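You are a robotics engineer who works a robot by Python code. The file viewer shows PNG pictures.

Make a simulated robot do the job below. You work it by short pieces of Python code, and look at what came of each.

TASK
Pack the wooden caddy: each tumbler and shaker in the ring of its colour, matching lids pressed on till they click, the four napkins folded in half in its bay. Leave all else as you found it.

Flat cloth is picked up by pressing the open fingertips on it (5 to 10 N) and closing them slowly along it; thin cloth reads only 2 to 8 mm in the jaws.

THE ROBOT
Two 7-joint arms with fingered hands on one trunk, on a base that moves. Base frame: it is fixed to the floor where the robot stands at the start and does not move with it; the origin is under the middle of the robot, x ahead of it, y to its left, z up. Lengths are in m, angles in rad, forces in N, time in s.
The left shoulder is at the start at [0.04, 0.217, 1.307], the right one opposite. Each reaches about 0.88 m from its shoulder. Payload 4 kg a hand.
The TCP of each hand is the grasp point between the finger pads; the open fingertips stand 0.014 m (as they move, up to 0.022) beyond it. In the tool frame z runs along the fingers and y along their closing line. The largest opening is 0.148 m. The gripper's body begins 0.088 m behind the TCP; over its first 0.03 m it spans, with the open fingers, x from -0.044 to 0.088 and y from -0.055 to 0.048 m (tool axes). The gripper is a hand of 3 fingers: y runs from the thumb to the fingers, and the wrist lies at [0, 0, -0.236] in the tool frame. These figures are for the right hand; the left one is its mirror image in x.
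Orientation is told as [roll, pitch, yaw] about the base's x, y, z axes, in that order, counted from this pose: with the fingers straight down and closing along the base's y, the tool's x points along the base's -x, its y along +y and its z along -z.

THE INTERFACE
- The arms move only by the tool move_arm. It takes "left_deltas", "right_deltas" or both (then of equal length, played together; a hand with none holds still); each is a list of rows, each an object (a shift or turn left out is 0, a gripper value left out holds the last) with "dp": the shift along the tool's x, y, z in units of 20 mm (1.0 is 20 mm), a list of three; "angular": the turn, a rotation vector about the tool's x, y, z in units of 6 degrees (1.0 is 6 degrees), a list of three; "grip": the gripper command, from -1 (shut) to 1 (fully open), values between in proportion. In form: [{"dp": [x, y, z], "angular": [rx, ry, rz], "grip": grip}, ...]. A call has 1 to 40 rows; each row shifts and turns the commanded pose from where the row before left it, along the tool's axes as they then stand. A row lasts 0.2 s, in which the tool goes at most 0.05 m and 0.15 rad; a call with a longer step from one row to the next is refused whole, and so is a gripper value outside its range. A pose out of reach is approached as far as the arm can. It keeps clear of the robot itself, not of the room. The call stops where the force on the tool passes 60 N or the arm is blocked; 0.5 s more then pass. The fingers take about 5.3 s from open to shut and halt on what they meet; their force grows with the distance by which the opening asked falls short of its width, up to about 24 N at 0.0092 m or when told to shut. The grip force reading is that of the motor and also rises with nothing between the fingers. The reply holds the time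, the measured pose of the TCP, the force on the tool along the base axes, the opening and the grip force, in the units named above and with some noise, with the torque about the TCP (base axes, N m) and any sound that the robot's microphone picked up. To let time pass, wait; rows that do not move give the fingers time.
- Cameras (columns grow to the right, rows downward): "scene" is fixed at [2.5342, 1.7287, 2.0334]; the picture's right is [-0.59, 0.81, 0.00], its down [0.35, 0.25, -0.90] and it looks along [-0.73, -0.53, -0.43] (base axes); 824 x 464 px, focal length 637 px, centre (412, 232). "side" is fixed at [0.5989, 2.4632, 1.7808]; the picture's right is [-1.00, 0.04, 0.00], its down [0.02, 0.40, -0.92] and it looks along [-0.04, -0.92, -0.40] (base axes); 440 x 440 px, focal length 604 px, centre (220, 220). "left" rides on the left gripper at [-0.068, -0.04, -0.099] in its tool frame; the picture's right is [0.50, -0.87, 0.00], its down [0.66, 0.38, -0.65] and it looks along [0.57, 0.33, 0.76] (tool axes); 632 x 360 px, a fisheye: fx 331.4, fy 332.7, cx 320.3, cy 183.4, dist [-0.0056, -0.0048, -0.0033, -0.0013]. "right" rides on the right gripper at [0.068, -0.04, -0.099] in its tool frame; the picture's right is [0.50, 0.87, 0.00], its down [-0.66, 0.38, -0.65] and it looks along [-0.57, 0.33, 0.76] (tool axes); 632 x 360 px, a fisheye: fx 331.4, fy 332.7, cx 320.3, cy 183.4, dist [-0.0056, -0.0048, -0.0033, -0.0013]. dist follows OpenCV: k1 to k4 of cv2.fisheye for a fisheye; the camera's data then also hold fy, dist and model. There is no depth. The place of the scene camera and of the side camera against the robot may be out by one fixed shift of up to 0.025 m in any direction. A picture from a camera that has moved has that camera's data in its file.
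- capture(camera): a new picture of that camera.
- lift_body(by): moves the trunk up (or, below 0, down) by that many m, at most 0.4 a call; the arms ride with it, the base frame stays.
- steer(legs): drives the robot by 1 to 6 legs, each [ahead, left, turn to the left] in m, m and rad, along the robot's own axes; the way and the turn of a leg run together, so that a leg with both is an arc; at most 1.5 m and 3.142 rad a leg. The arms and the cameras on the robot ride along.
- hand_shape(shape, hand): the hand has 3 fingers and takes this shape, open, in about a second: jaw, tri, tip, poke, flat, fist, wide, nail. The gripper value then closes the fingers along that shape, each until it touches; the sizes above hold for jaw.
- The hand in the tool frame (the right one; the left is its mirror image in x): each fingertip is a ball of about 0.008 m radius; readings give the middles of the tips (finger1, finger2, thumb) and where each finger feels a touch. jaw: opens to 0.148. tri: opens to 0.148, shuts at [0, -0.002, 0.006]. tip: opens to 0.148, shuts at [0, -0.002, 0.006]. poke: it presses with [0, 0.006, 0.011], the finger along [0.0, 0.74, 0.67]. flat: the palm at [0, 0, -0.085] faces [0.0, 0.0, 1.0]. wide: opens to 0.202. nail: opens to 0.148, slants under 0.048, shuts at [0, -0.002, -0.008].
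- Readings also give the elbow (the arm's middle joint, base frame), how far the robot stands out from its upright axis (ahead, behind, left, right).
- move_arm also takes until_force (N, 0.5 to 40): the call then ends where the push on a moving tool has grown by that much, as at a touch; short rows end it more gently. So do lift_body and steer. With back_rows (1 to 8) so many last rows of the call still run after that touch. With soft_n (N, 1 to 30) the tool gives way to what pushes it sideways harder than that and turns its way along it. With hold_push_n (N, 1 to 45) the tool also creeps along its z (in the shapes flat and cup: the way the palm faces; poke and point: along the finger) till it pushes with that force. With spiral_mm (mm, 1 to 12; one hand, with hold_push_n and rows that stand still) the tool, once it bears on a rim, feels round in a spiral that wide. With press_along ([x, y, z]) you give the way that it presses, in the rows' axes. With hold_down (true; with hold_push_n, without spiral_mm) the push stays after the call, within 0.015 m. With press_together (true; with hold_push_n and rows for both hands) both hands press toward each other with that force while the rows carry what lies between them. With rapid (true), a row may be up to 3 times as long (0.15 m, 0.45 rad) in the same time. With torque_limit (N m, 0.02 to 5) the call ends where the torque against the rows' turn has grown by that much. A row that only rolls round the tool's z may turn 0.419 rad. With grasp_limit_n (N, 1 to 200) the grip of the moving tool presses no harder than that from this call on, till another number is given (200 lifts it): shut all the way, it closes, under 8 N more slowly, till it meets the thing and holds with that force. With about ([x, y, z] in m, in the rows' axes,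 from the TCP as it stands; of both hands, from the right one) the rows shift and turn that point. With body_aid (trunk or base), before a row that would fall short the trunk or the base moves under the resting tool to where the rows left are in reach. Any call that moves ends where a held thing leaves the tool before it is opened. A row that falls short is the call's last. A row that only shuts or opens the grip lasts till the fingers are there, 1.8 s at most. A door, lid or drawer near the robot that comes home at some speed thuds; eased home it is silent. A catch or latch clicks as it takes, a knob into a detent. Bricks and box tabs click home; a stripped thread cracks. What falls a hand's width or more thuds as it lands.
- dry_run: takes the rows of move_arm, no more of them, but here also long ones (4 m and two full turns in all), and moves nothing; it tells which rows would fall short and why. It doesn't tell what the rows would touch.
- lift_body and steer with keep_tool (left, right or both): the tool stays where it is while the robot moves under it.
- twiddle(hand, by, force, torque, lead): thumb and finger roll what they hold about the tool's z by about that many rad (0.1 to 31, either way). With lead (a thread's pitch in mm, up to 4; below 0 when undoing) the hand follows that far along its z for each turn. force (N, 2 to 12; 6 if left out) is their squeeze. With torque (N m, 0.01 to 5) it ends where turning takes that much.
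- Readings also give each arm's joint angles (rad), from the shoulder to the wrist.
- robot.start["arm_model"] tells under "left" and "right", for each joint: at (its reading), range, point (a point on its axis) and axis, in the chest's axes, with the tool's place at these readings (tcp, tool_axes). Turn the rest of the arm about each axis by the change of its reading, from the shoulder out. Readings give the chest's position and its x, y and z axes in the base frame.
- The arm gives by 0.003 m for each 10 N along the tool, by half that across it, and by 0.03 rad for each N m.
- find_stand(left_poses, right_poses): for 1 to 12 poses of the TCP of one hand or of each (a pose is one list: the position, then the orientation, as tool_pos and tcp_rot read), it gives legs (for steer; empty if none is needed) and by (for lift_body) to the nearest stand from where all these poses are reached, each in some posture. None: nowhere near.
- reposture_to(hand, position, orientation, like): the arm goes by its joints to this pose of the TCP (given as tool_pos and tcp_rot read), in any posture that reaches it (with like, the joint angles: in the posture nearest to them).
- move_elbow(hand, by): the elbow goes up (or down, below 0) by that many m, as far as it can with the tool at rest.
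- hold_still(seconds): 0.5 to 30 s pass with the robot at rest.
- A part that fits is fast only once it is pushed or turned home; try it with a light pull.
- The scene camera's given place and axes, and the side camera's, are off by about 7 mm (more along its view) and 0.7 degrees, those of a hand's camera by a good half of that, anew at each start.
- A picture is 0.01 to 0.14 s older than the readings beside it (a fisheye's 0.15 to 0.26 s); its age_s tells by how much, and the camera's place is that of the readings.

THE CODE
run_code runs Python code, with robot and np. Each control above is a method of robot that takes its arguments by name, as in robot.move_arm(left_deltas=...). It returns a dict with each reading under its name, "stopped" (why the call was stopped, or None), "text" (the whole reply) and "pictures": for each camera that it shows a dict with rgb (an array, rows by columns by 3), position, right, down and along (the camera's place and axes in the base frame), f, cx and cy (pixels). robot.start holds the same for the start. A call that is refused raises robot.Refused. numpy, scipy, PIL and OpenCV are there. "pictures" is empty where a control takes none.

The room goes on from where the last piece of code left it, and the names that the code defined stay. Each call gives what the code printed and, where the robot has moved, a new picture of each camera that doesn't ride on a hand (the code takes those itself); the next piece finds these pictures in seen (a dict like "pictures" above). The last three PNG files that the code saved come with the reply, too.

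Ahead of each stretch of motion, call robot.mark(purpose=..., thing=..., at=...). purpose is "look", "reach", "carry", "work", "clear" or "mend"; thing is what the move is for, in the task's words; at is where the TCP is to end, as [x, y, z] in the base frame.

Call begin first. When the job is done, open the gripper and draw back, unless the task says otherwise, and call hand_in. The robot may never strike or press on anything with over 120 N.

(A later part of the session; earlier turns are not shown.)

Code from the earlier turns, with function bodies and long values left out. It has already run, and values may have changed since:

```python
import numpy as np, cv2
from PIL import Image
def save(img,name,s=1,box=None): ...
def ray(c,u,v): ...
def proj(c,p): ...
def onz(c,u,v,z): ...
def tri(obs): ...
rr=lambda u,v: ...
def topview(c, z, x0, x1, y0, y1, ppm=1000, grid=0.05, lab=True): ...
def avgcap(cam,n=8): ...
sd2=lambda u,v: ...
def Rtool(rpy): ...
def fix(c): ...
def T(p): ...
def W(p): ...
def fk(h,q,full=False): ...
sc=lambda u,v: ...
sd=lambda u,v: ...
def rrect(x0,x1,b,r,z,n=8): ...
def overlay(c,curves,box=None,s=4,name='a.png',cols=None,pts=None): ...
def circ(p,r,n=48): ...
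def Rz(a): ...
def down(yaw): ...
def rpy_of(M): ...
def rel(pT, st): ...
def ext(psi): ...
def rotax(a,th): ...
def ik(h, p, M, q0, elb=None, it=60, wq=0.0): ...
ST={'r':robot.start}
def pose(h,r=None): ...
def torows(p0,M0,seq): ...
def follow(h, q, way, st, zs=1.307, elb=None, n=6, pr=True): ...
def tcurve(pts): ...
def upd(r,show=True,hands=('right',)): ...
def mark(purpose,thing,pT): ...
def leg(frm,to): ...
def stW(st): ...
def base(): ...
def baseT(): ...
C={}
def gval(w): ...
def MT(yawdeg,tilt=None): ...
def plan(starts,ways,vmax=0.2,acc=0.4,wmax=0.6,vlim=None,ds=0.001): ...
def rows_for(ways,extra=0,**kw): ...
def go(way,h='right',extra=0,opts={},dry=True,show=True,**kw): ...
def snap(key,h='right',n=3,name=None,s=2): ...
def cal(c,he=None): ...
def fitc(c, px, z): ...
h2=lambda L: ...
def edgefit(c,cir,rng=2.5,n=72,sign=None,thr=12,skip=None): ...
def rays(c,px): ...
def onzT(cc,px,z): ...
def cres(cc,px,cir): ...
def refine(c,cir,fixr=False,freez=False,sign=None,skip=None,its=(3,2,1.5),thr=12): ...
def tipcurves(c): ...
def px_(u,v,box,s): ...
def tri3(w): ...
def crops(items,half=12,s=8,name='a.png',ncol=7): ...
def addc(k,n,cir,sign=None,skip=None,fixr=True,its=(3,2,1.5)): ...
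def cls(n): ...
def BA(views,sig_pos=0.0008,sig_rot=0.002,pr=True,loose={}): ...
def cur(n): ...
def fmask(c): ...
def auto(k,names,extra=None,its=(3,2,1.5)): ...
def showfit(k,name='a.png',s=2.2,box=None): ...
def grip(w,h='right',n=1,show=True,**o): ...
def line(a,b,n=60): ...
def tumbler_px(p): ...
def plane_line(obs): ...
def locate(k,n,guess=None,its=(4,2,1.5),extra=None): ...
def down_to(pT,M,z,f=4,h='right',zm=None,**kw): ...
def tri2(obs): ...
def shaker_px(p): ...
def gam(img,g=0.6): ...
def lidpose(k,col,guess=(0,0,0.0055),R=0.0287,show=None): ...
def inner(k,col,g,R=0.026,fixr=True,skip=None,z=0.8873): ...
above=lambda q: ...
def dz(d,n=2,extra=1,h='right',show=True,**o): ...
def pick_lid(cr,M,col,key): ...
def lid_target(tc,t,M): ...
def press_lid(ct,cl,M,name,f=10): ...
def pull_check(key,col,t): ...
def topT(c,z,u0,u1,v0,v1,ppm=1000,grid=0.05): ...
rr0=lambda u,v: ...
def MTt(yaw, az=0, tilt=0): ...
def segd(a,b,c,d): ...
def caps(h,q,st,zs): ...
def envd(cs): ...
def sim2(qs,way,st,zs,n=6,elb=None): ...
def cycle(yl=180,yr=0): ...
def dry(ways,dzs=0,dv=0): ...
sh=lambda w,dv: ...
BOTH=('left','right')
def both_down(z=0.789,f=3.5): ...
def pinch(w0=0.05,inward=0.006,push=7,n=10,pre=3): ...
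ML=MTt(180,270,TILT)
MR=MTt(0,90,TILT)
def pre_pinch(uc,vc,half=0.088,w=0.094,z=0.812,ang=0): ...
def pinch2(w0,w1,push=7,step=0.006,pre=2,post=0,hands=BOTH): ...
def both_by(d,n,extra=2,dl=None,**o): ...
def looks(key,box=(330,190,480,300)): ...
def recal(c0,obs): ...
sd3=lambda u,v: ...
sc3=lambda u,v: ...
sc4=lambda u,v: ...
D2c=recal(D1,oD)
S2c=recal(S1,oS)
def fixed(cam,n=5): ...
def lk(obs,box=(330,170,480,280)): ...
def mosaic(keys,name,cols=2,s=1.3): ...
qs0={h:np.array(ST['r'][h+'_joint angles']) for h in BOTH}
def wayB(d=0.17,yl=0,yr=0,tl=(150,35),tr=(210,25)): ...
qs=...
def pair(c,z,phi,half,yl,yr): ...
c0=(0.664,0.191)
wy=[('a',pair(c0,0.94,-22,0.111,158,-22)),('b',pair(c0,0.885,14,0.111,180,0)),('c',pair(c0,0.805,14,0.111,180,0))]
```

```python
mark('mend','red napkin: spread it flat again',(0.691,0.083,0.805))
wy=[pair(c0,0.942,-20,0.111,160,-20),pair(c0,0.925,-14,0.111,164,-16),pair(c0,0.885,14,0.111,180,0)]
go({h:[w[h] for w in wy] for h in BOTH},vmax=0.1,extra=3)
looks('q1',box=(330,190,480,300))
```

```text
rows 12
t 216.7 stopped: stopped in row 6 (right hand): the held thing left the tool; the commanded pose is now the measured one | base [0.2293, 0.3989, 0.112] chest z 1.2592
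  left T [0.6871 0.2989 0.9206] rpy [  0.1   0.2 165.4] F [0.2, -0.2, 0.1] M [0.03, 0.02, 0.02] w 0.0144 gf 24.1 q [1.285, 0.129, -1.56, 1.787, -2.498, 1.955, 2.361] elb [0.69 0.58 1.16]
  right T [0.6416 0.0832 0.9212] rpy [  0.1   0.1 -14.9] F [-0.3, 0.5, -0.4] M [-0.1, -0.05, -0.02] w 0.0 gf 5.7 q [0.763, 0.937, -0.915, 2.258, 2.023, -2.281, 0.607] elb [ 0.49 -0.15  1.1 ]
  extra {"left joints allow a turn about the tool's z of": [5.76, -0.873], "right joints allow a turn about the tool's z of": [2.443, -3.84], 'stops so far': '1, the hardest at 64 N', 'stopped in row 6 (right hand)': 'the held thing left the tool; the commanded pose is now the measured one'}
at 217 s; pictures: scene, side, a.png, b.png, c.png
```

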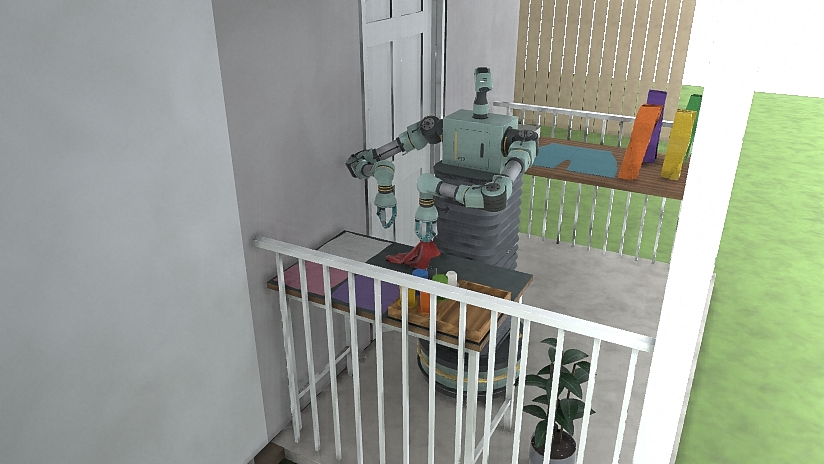

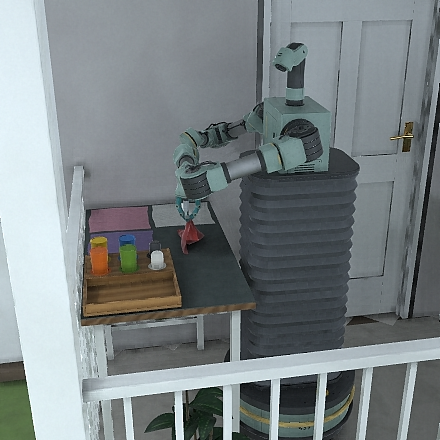

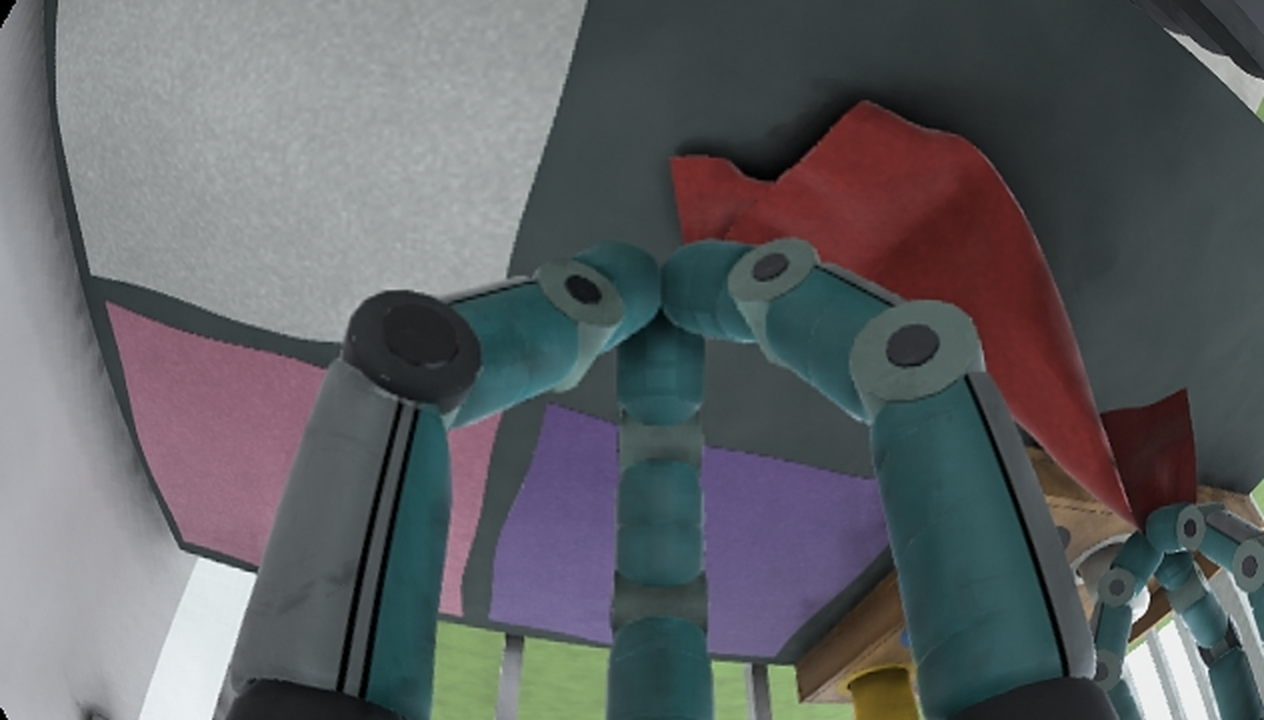

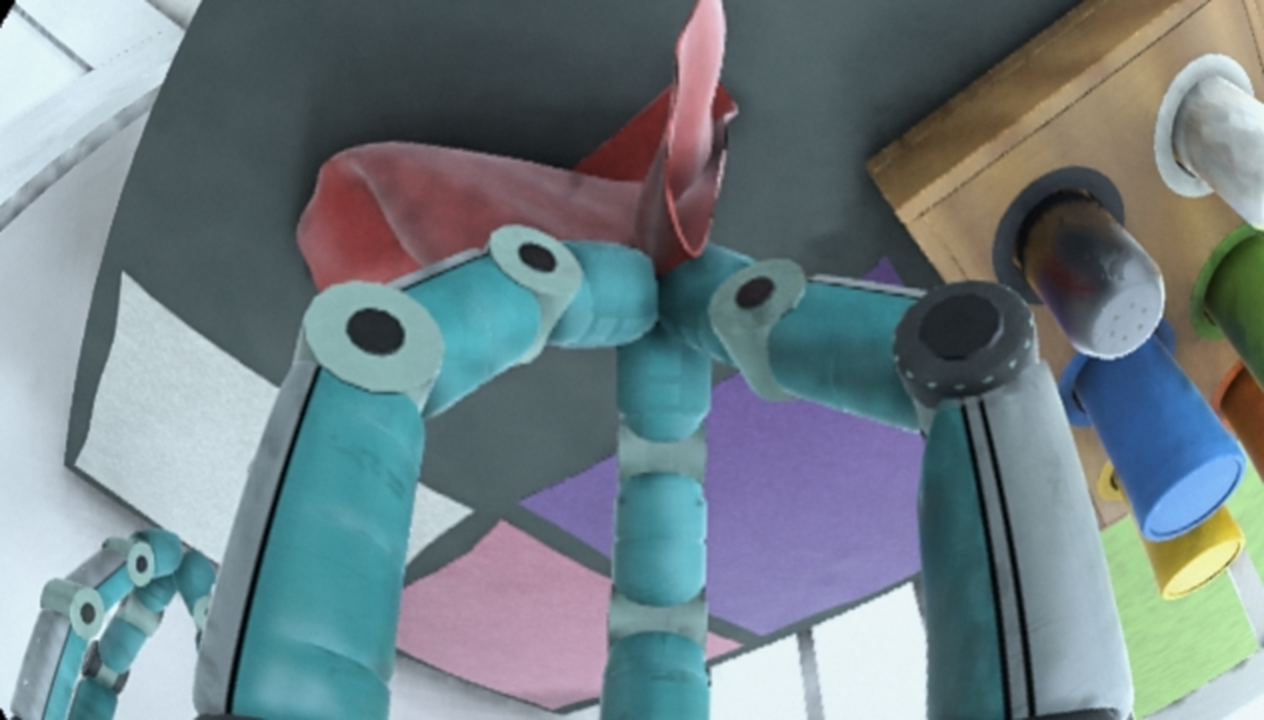

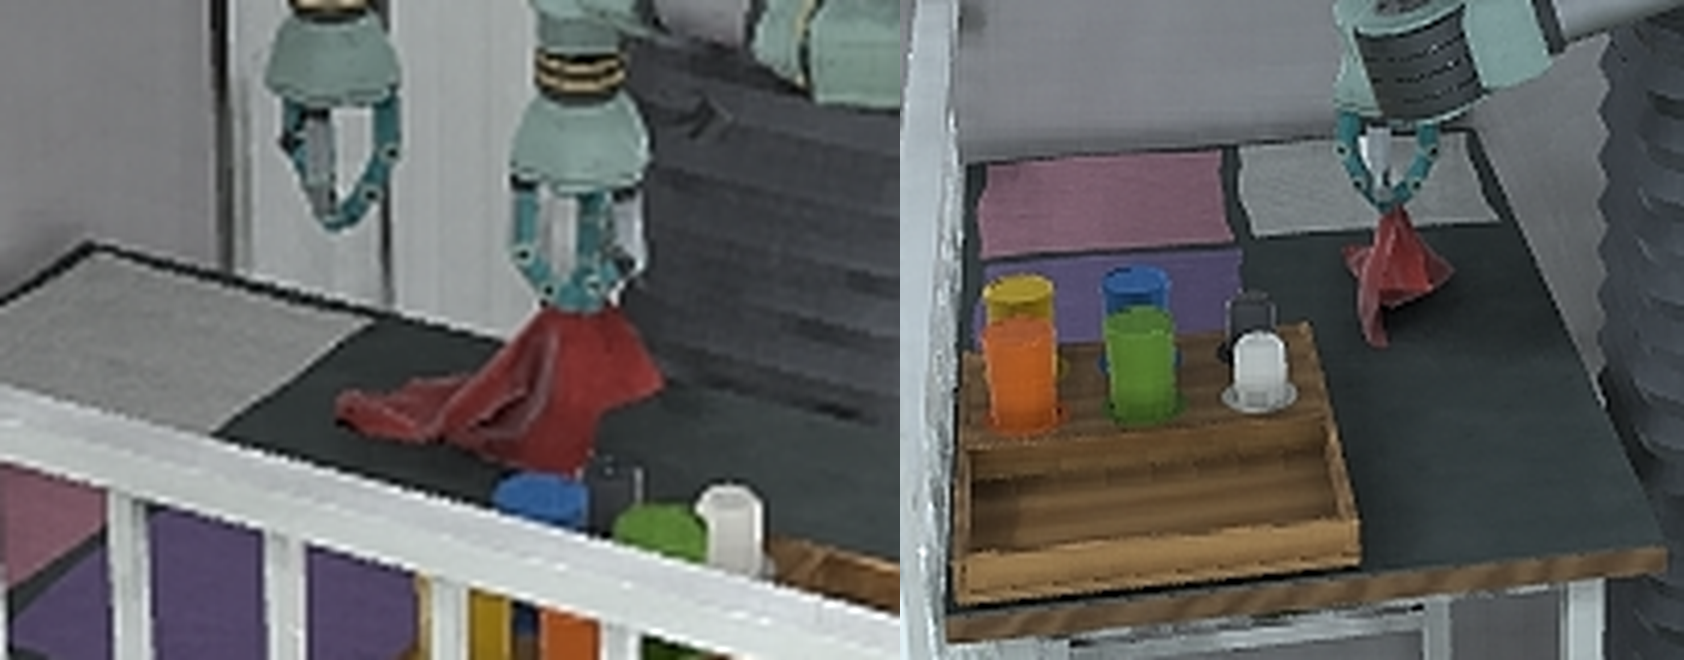

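```python
snap('q2r',n=5);snap('q2l','left',n=5)
save(gam(C['q2r']['rgb']),'a.png',4,box=(300,20,632,300))
save(gam(C['q2l']['rgb']),'b.png',4,box=(120,0,420,200))
s=avgcap('scene',12);d=avgcap('side',12)
a=Image.fromarray(gam(s['rgb'])).crop((375,225,455,280)).resize((960,660),Image.BICUBIC); b=Image.fromarray(gam(d['rgb'])).crop((165,205,220,260)).resize((660,660),Image.BICUBIC)
Image.fromarray(np.hstack([np.array(a),np.array(b)])).save('c.png')
print(C['q2l']['tips'])
```

```text
[[-0.0076, 0.0028, 0.0014], [0.0047, 0.0001, 0.0004], [0.0002, -0.0097, 0.0028]]
at 217 s; pictures: a.png, b.png, c.png
```

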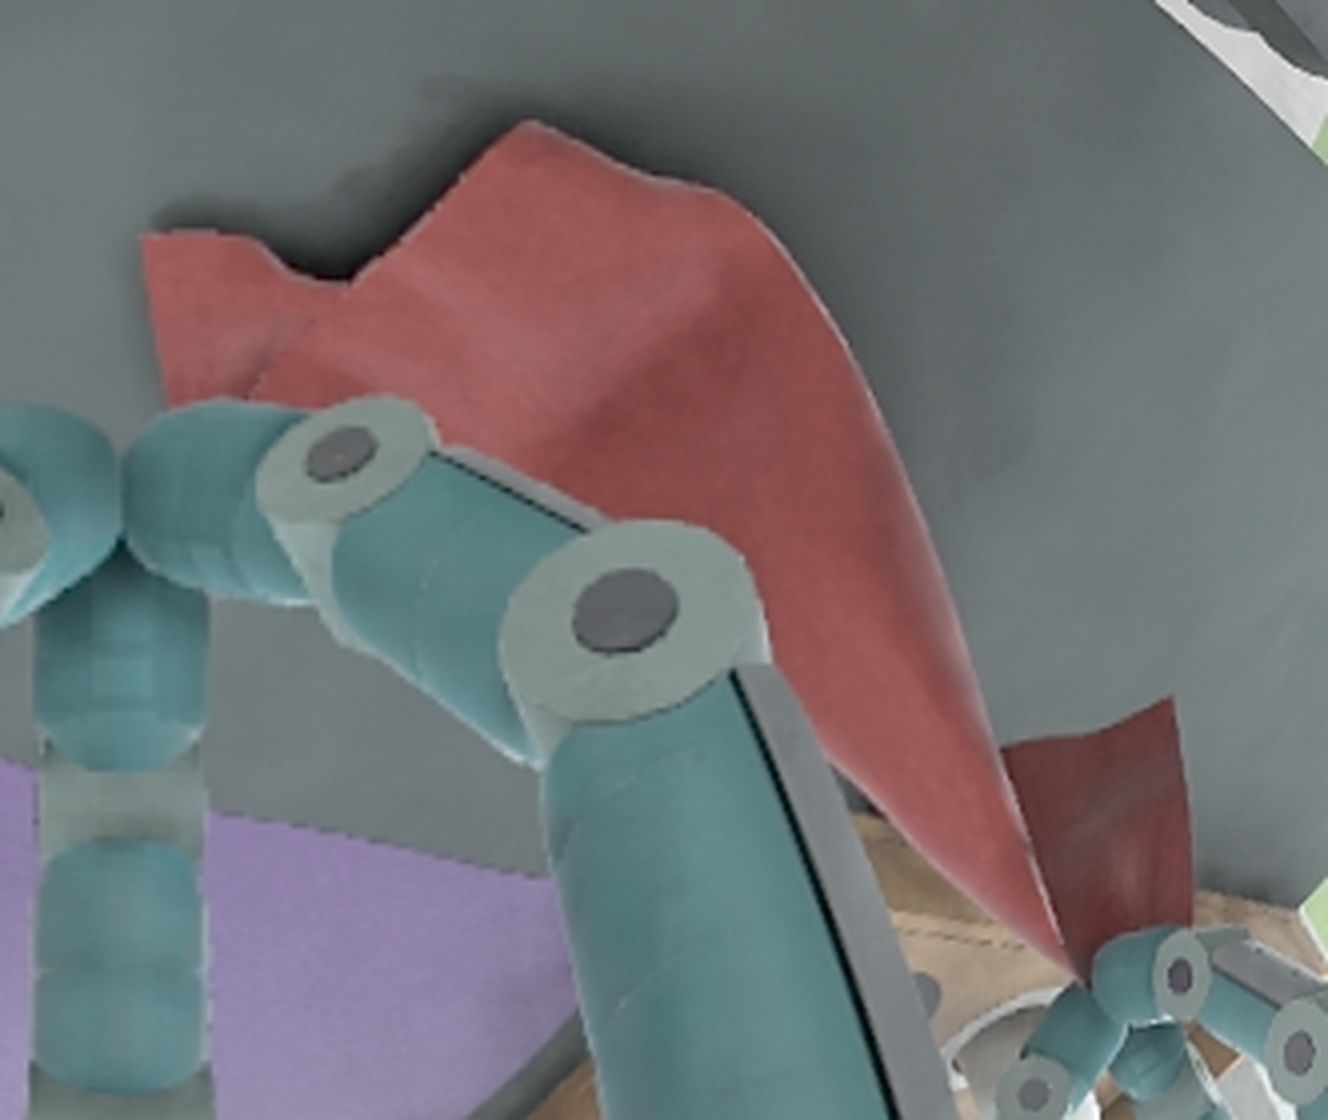

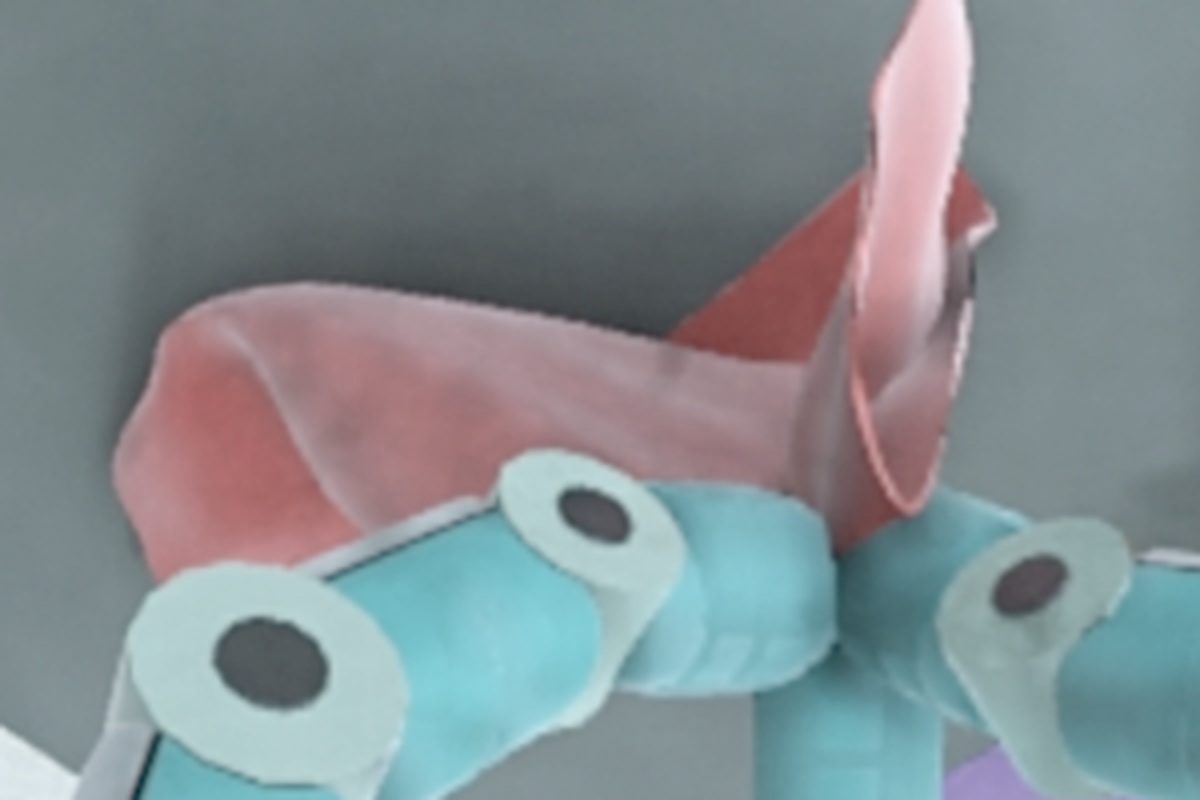

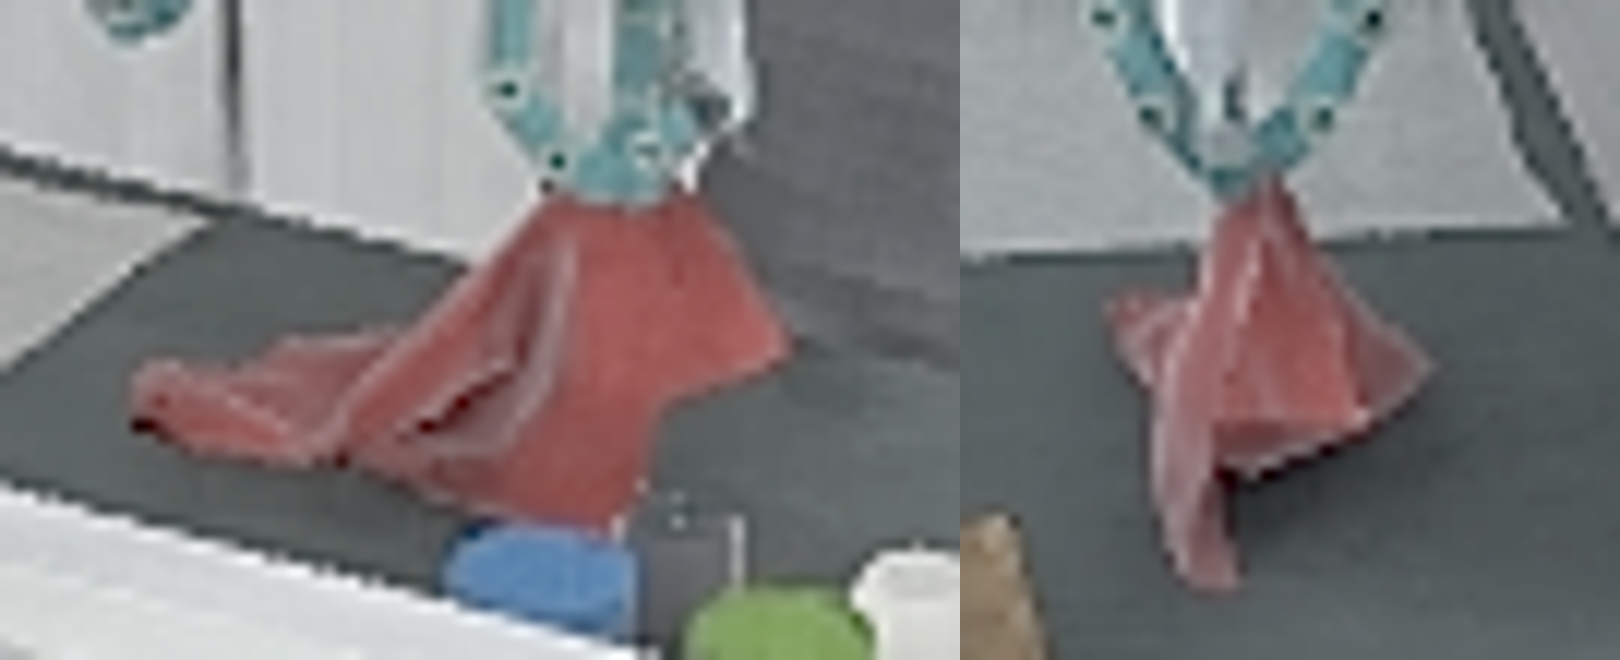

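```python
def ob(k,u,v):
    if k=='r': return (cal(C['q2r']),300+(u+.5)/4-.5,20+(v+.5)/4-.5)
    if k=='l': return (cal(C['q2l']),120+(u+.5)/4-.5,(v+.5)/4-.5)
    if k=='s': return (S2c,375+(u+.5)/12-.5,225+(v+.5)/12-.5)
    if k=='d': return (D2c,165+(u-960+.5)/12-.5,205+(v+.5)/12-.5)
def tt(*o):
    p,e=tri([ob(*x) for x in o]); return np.round(T(p),3),np.round(np.abs(e).max(),1)
for n,(u,v) in dict(A=(143,237),A2=(245,237),A3=(345,283),B=(530,122),C=(725,192)).items():
    print(n,[np.round(T(onz(*ob('r',u,v),z)),3) for z in (0.783,0.80,0.82)])
print('A s',tt(('r',143,237),('s',135,420)),tt(('r',143,237),('s',135,378)),tt(('r',143,237),('d',1105,305)))
print('B',tt(('r',530,122),('d',1430,370)),tt(('r',530,122),('l',115,465)),tt(('r',530,122),('s',290,340)))
print('C',tt(('r',725,192),('d',1430,370)),tt(('r',725,192),('l',190,310)))
print('NL',tt(('r',1172,697),('s',790,350),('d',1362,420)))
print('FL',tt(('s',610,530),('d',1230,588),('l',995,215)))
print('far end',tt(('s',135,420),('d',1105,305)),tt(('s',135,378),('d',1105,305)))
for k,pts in dict(s=[(135,420),(135,378),(330,462),(440,498),(290,340)],d=[(1105,305),(1430,370),(1150,390)],l=[(115,465),(190,310),(670,340),(995,215)]).items():
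    print(k,[np.round(T(onz(*ob(k,u,v),0.785)),3).tolist() for u,v in pts])
ims=[topT(C['q2r'],0.783,0.52,0.85,0.0,0.40,1800),topT(C['q2l'],0.783,0.52,0.85,0.0,0.40,1800)]
Image.fromarray(gam(np.hstack(ims))).save('a.png')
```

```text
A [array([0.662, 0.096, 0.783]), array([0.655, 0.093, 0.8  ]), array([0.647, 0.09 , 0.82 ])]
A2 [array([0.656, 0.115, 0.783]), array([0.65 , 0.111, 0.8  ]), array([0.642, 0.106, 0.82 ])]
A3 [array([0.659, 0.137, 0.783]), array([0.653, 0.131, 0.8  ]), array([0.645, 0.125, 0.82 ])]
B [array([0.615, 0.159, 0.783]), array([0.612, 0.152, 0.8  ]), array([0.608, 0.143, 0.82 ])]
C [array([0.613, 0.204, 0.783]), array([0.61 , 0.194, 0.8  ]), array([0.606, 0.182, 0.82 ])]
A s (array([0.67 , 0.098, 0.764]), np.float64(1.2)) (array([0.664, 0.095, 0.778]), np.float64(1.7)) (array([0.688, 0.094, 0.769]), np.float64(21.2))
B (array([0.612, 0.162, 0.776]), np.float64(5.4)) (array([0.614, 0.158, 0.785]), np.float64(1.0)) (array([0.62 , 0.146, 0.789]), np.float64(15.3))
C (array([0.612, 0.199, 0.792]), np.float64(0.3)) (array([0.61 , 0.203, 0.786]), np.float64(2.1))
NL (array([0.656, 0.35 , 0.847]), np.float64(0.6))
FL (array([0.704, 0.318, 0.786]), np.float64(12.1))
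far end (array([0.711, 0.122, 0.79 ]), np.float64(0.1)) (array([0.709, 0.122, 0.798]), np.float64(1.6))
s [[0.704, 0.117, 0.785], [0.676, 0.101, 0.785], [0.699, 0.194, 0.785], [0.704, 0.24, 0.785], [0.625, 0.135, 0.785]]
d [[0.709, 0.11, 0.785], [0.61, 0.183, 0.785], [0.703, 0.181, 0.785]]
l [[0.613, 0.158, 0.785], [0.608, 0.202, 0.785], [0.686, 0.263, 0.785], [0.71, 0.325, 0.785]]
at 217 s; pictures: a.png
```

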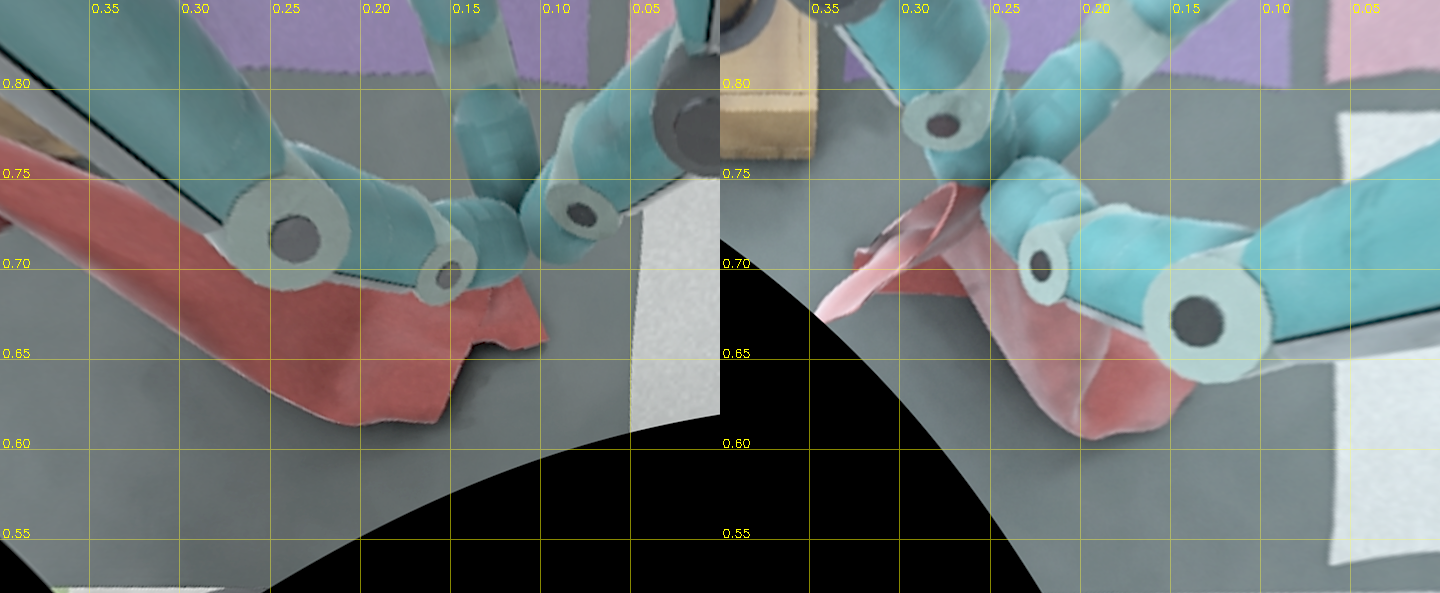

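```python
qs0={h:np.array(ST['r'][h+'_joint angles']) for h in BOTH}
stP=tuple(baseT())
for tl in (45,60):
  wy=[('a',{'left':((0.68,0.33,1.0),MT(110)),'right':((0.66,0.13,0.96),MTt(45,-90,20))}),
    ('b',{'left':((0.68,0.38,1.11),MTt(20,120,10)),'right':((0.67,0.22,0.98),MTt(90,-90,tl))}),
    ('grasp',{'left':((0.68,0.38,1.11),MTt(20,120,10)),'right':((0.67,0.36,0.97),MTt(90,-90,tl))}),
    ('spread',{'left':((0.66,0.27,1.08),MTt(90,120,10)),'right':((0.66,0.12,1.08),MTt(90,-90,10))}),
    ]
  sim2(qs0,wy,stP,1.2596)
  print(dry({h:[w[1][h] for w in wy] for h in BOTH})[:300])
```

```text
a arms 0.096 wr-wr
    left  [ 1.54  0.2  -1.62  1.9  -2.2   1.85  1.49] err 0.000 mg 0.61(j2) elb [0.69 0.61 1.25] 0.124 fing-cup
    right [ 0.6   0.83 -0.51  2.16  2.19 -2.25 -0.62] err 0.000 mg 0.36(j4) elb [ 0.47 -0.12  1.06] 0.033 up-wall
b arms 0.115 fing-fing
    left  [ 1.86  0.44 -1.62  2.11 -1.9   1.62 -0.01] err 0.000 mg 0.40(j4) elb [0.66 0.69 1.35] 0.176 fing-cup
    right [ 0.41  0.5  -0.17  2.09  2.27 -2.27 -1.48] err 0.000 mg 0.42(j4) elb [ 0.47 -0.03  0.97] 0.064 up-wall
grasp arms 0.042 fing-fing
    left  [ 1.86  0.44 -1.62  2.11 -1.9   1.62 -0.01] err 0.000 mg 0.40(j4) elb [0.66 0.69 1.35] 0.252 fing-cup
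    right [ 0.46  0.19 -0.4   2.1   1.96 -2.29 -1.32] err 0.000 mg 0.41(j4) elb [0.5  0.08 0.95] 0.107 up-table
spread arms 0.027 fing-fing
    left  [ 1.69  0.12 -1.52  1.96 -2.11  1.76  1.33] err 0.000 mg 0.53(j2) elb [0.69 0.58 1.3 ] 0.248 fing-cup
    right [ 1.15  0.89 -0.79  2.2   2.64 -2.47 -0.96] err 0.000 mg 0.22(j5) elb [ 0.54 -0.13  1.18] 0.041 up-wall
every row is in reach
left fingertips at the last pose, as now bent (base frame): [[0.611, 0.368, 1.077], [0.615, 0.356, 1.08], [0.623, 0.362, 1.079]]
right fingertips at the last pose, as now bent (base frame): [[0.633, 0.207, 1.072], [0.631, 0.22, 1.074], [0.642, 0.215, 1.073]]
a arms 0.096 wr-wr
    left  [ 1.54  0.2  -1.62  1.9  -2.2   1.85  1.49] err 0.000 mg 0.61(j2) elb [0.69 0.61 1.25] 0.124 fing-cup
    right [ 0.6   0.83 -0.51  2.16  2.19 -2.25 -0.62] err 0.000 mg 0.36(j4) elb [ 0.47 -0.12  1.06] 0.033 up-wall
b arms 0.117 fing-fing
    left  [ 1.86  0.44 -1.62  2.11 -1.9   1.62 -0.01] err 0.000 mg 0.40(j4) elb [0.66 0.69 1.35] 0.176 fing-cup
    right [ 0.29  0.42  0.    1.98  2.34 -2.2  -1.71] err 0.000 mg 0.52(j5) elb [ 0.44 -0.01  0.95] 0.065 up-wall
grasp arms 0.064 fing-fing
    left  [ 1.86  0.44 -1.62  2.11 -1.9   1.62 -0.01] err 0.000 mg 0.40(j4) elb [0.66 0.69 1.35] 0.252 fing-cup
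    right [ 0.3   0.1  -0.18  2.04  2.   -2.19 -1.61] err 0.000 mg 0.47(j4) elb [0.45 0.11 0.92] 0.081 up-table
spread arms 0.033 fing-fing
    left  [ 1.69  0.12 -1.52  1.96 -2.11  1.76  1.33] err 0.000 mg 0.53(j2) elb [0.69 0.58 1.3 ] 0.248 fing-cup
    right [ 1.15  0.89 -0.8   2.2   2.63 -2.46 -0.97] err 0.000 mg 0.23(j5) elb [ 0.54 -0.13  1.18] 0.04 up-wall
every row is in reach
left fingertips at the last pose, as now bent (base frame): [[0.611, 0.368, 1.077], [0.615, 0.356, 1.08], [0.623, 0.362, 1.079]]
right fingertips at the last pose, as now bent (base frame): [[0.633, 0.207, 1.072], [0.631, 0.22, 1.074], [0.642, 0.215, 1.073]]
at 217 s; pictures: scene, side
```

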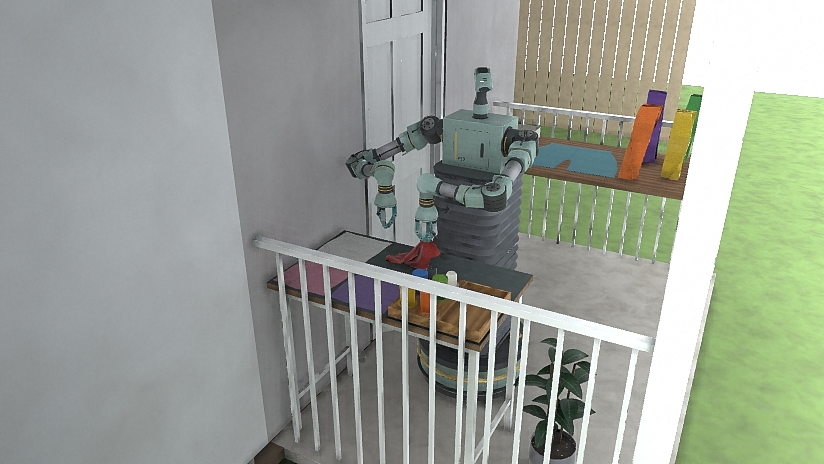

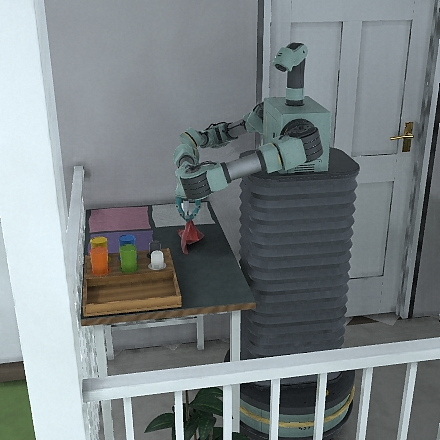

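```python
mark('mend','red napkin: lift it free and bring the right hand to its corner',(0.67,0.20,0.98))
go({'left':[((0.675,0.32,1.03),MT(130)),((0.67,0.38,1.11),MTt(-10,120,8))],
    'right':[((0.66,0.11,0.96),MTt(20,-90,15),0.05),((0.67,0.20,0.98),MTt(90,-90,55),0.05)]},vmax=0.15,wmax=0.6,extra=4)
looks('q3',box=(350,170,500,280))
```

```text
rows 32
t 223.0 stopped: stopped in row 28 (left hand): the held thing left the tool; the commanded pose is now the measured one | base [0.2293, 0.3989, 0.112] chest z 1.2585
  left T [0.6696 0.3797 1.1098] rpy [-6.1 -4.8 -8.6] F [0.3, -0.5, 0.0] M [0.08, 0.02, 0.0] w 0.0008 gf 0.0 q [1.888, 0.424, -1.639, 2.149, -1.869, 1.628, -0.466] elb [0.67 0.69 1.36]
  right T [0.6701 0.2002 0.9803] rpy [  0.5 -54.8  89.2] F [1.7, -3.2, -2.1] M [0.62, 0.21, 0.17] w 0.05 gf 0.0 q [0.302, 0.487, -0.014, 2.033, 2.351, -2.222, -1.641] elb [ 0.44 -0.03  0.96]
  extra {"left joints allow a turn about the tool's z of": [2.443, -4.189], "right joints allow a turn about the tool's z of": [5.411, -1.745], 'stops so far': '1, the hardest at 64 N', 'stopped in row 28 (left hand)': 'the held thing left the tool; the commanded pose is now the measured one'}
at 223 s; pictures: scene, side, a.png, b.png, c.png
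```

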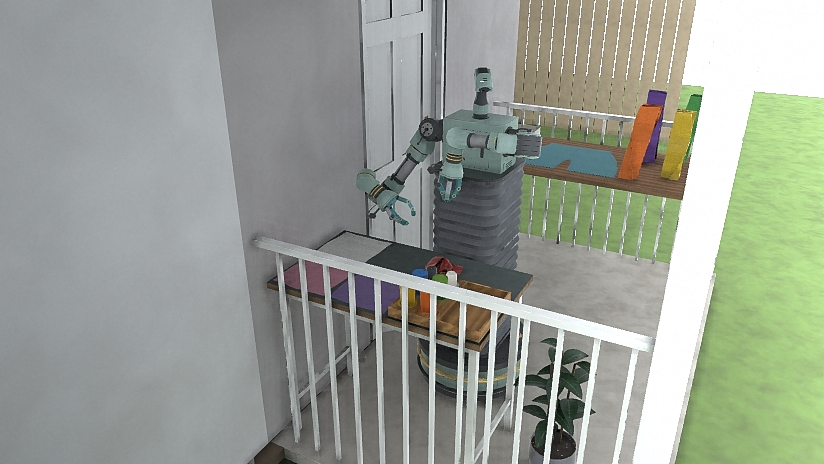

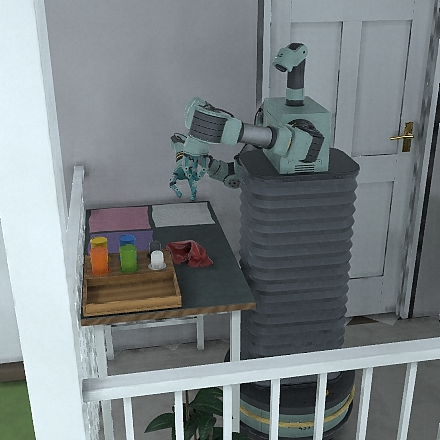

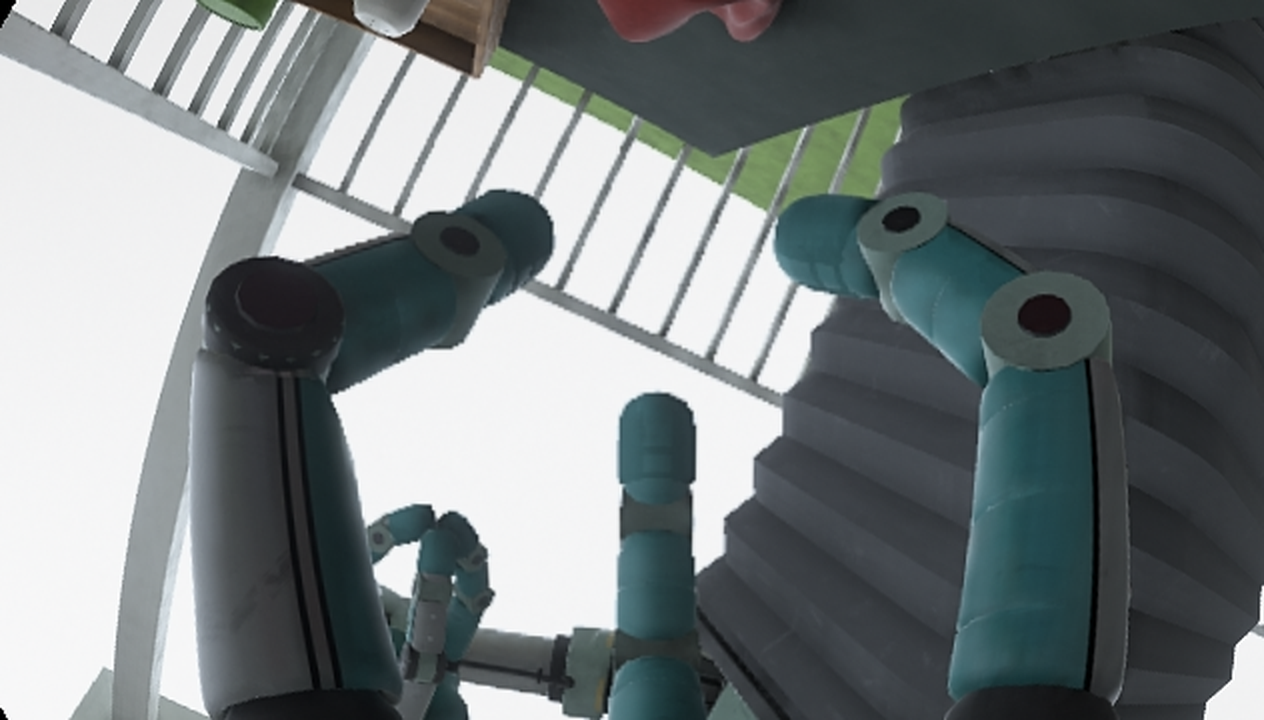

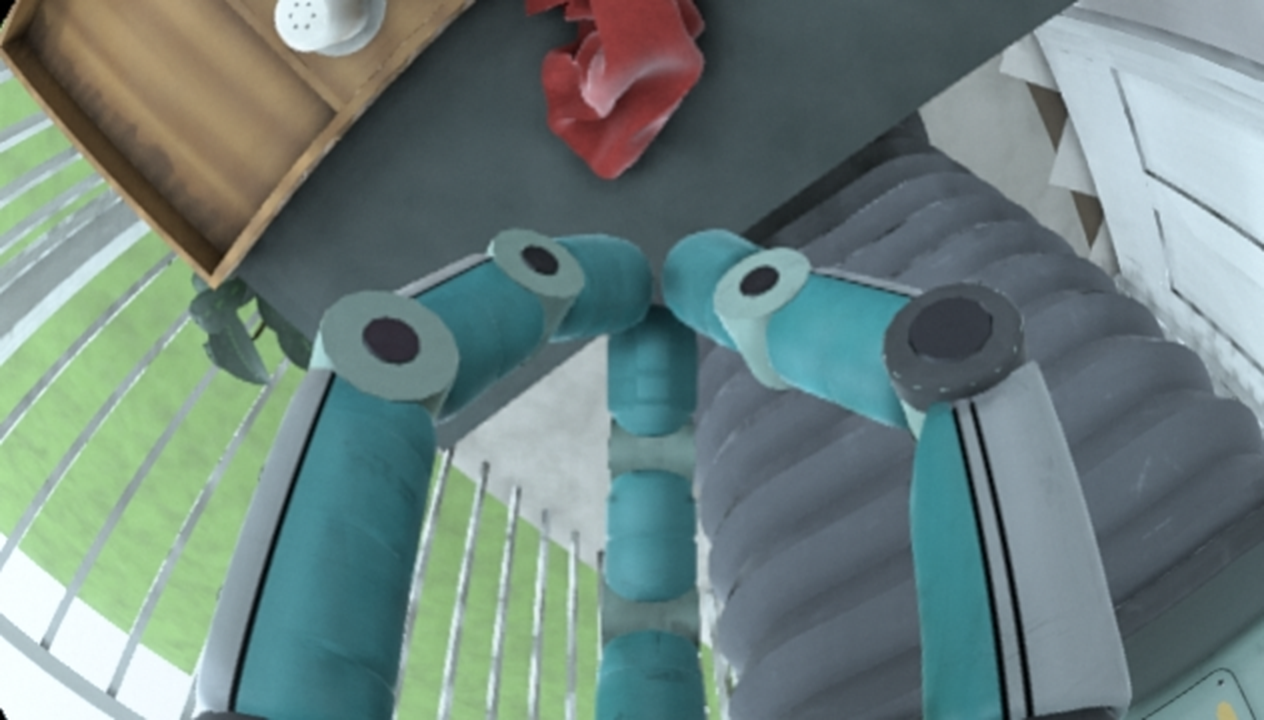

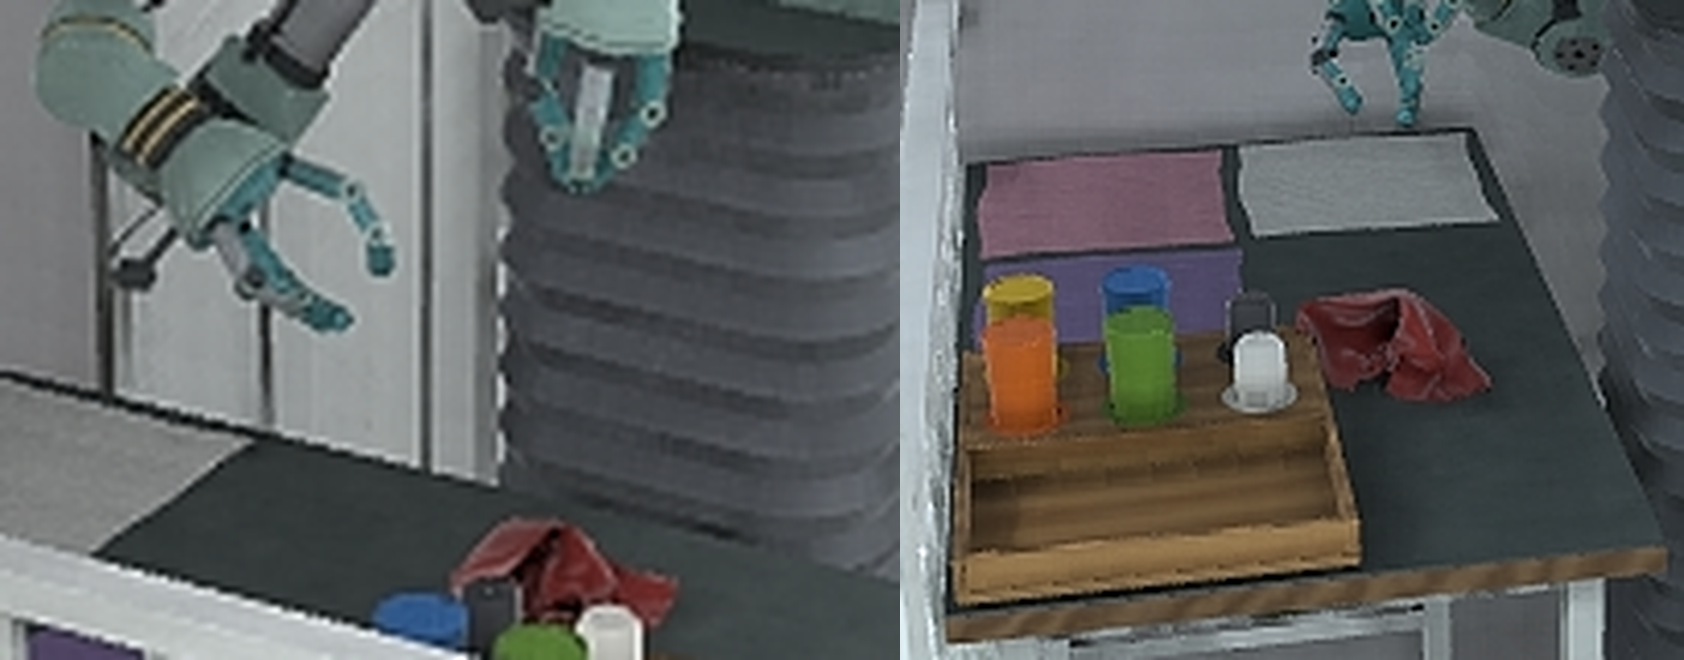

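```python
snap('q4r',n=5);snap('q4l','left',n=6)
save(gam(C['q4l']['rgb']),'a.png',8,box=(240,0,380,110))
s=avgcap('scene',14);d=avgcap('side',14);C['q4s']=s;C['q4d']=d
a=Image.fromarray(gam(s['rgb'])).crop((415,245,475,290)).resize((960,720),Image.BICUBIC); b=Image.fromarray(gam(d['rgb'])).crop((160,230,220,275)).resize((960,720),Image.BICUBIC)
Image.fromarray(np.hstack([np.array(a),np.array(b)])).save('c.png')
ims=[topT(C['q4l'],0.783,0.52,0.85,0.2,0.56,2000)]
Image.fromarray(gam(np.hstack(ims))).save('b.png')
print(ST['r']['text'])
```

```text
time: 223.0
left_tool_pos: [0.6086, 0.4713, 1.1098]
left_tcp_rot: [-0.107, -0.084, -0.007]
left_ft_force: [0.3, -0.5, 0.0]
left_moment: [0.08, 0.02, 0.0]
left_width: 0.0008
left_finger_force: 0.0
left_shape: jaw
left_fingertips: [[-0.0063, 0.0035, 0.0067], [0.0069, 0.0029, 0.0059], [0.0, -0.0094, 0.0059]]
left_joint angles: [1.888, 0.424, -1.639, 2.149, -1.869, 1.628, -0.466]
left_elbow: [0.562, 0.774, 1.364]
right_tool_pos: [0.6347, 0.2937, 0.9803]
right_tcp_rot: [0.009, -0.957, 1.7]
right_ft_force: [1.7, -3.2, -2.1]
right_moment: [0.62, 0.21, 0.17]
right_width: 0.05
right_finger_force: 0.0
right_shape: jaw
right_fingertips: [[0.0281, 0.0178, 0.0065], [-0.0274, 0.0161, 0.0063], [0.0004, -0.0326, 0.0056]]
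right_joint angles: [0.302, 0.487, -0.014, 2.033, 2.351, -2.222, -1.641]
right_elbow: [0.441, 0.03, 0.959]
left joints allow a turn about the tool's z of: [2.443, -4.189]
right joints allow a turn about the tool's z of: [5.411, -1.745]
trunk travel left (down, up): [-0.428, 0.078]
robot x, y, heading: [0.2293, 0.3989, 0.112]
stands out: [0.46, 0.28, 0.4, 0.46]
chest position: [0.2366, 0.3954, 1.2585]
chest axes: [[0.9937, 0.1121, -0.0019], [-0.1121, 0.9937, 0.0004], [0.0019, -0.0002, 1.0]]
stops so far: 1, the hardest at 64 N
stopped in row 28 (left hand): the held thing left the tool; the commanded pose is now the measured one
at 223 s; pictures: a.png, c.png, b.png
```

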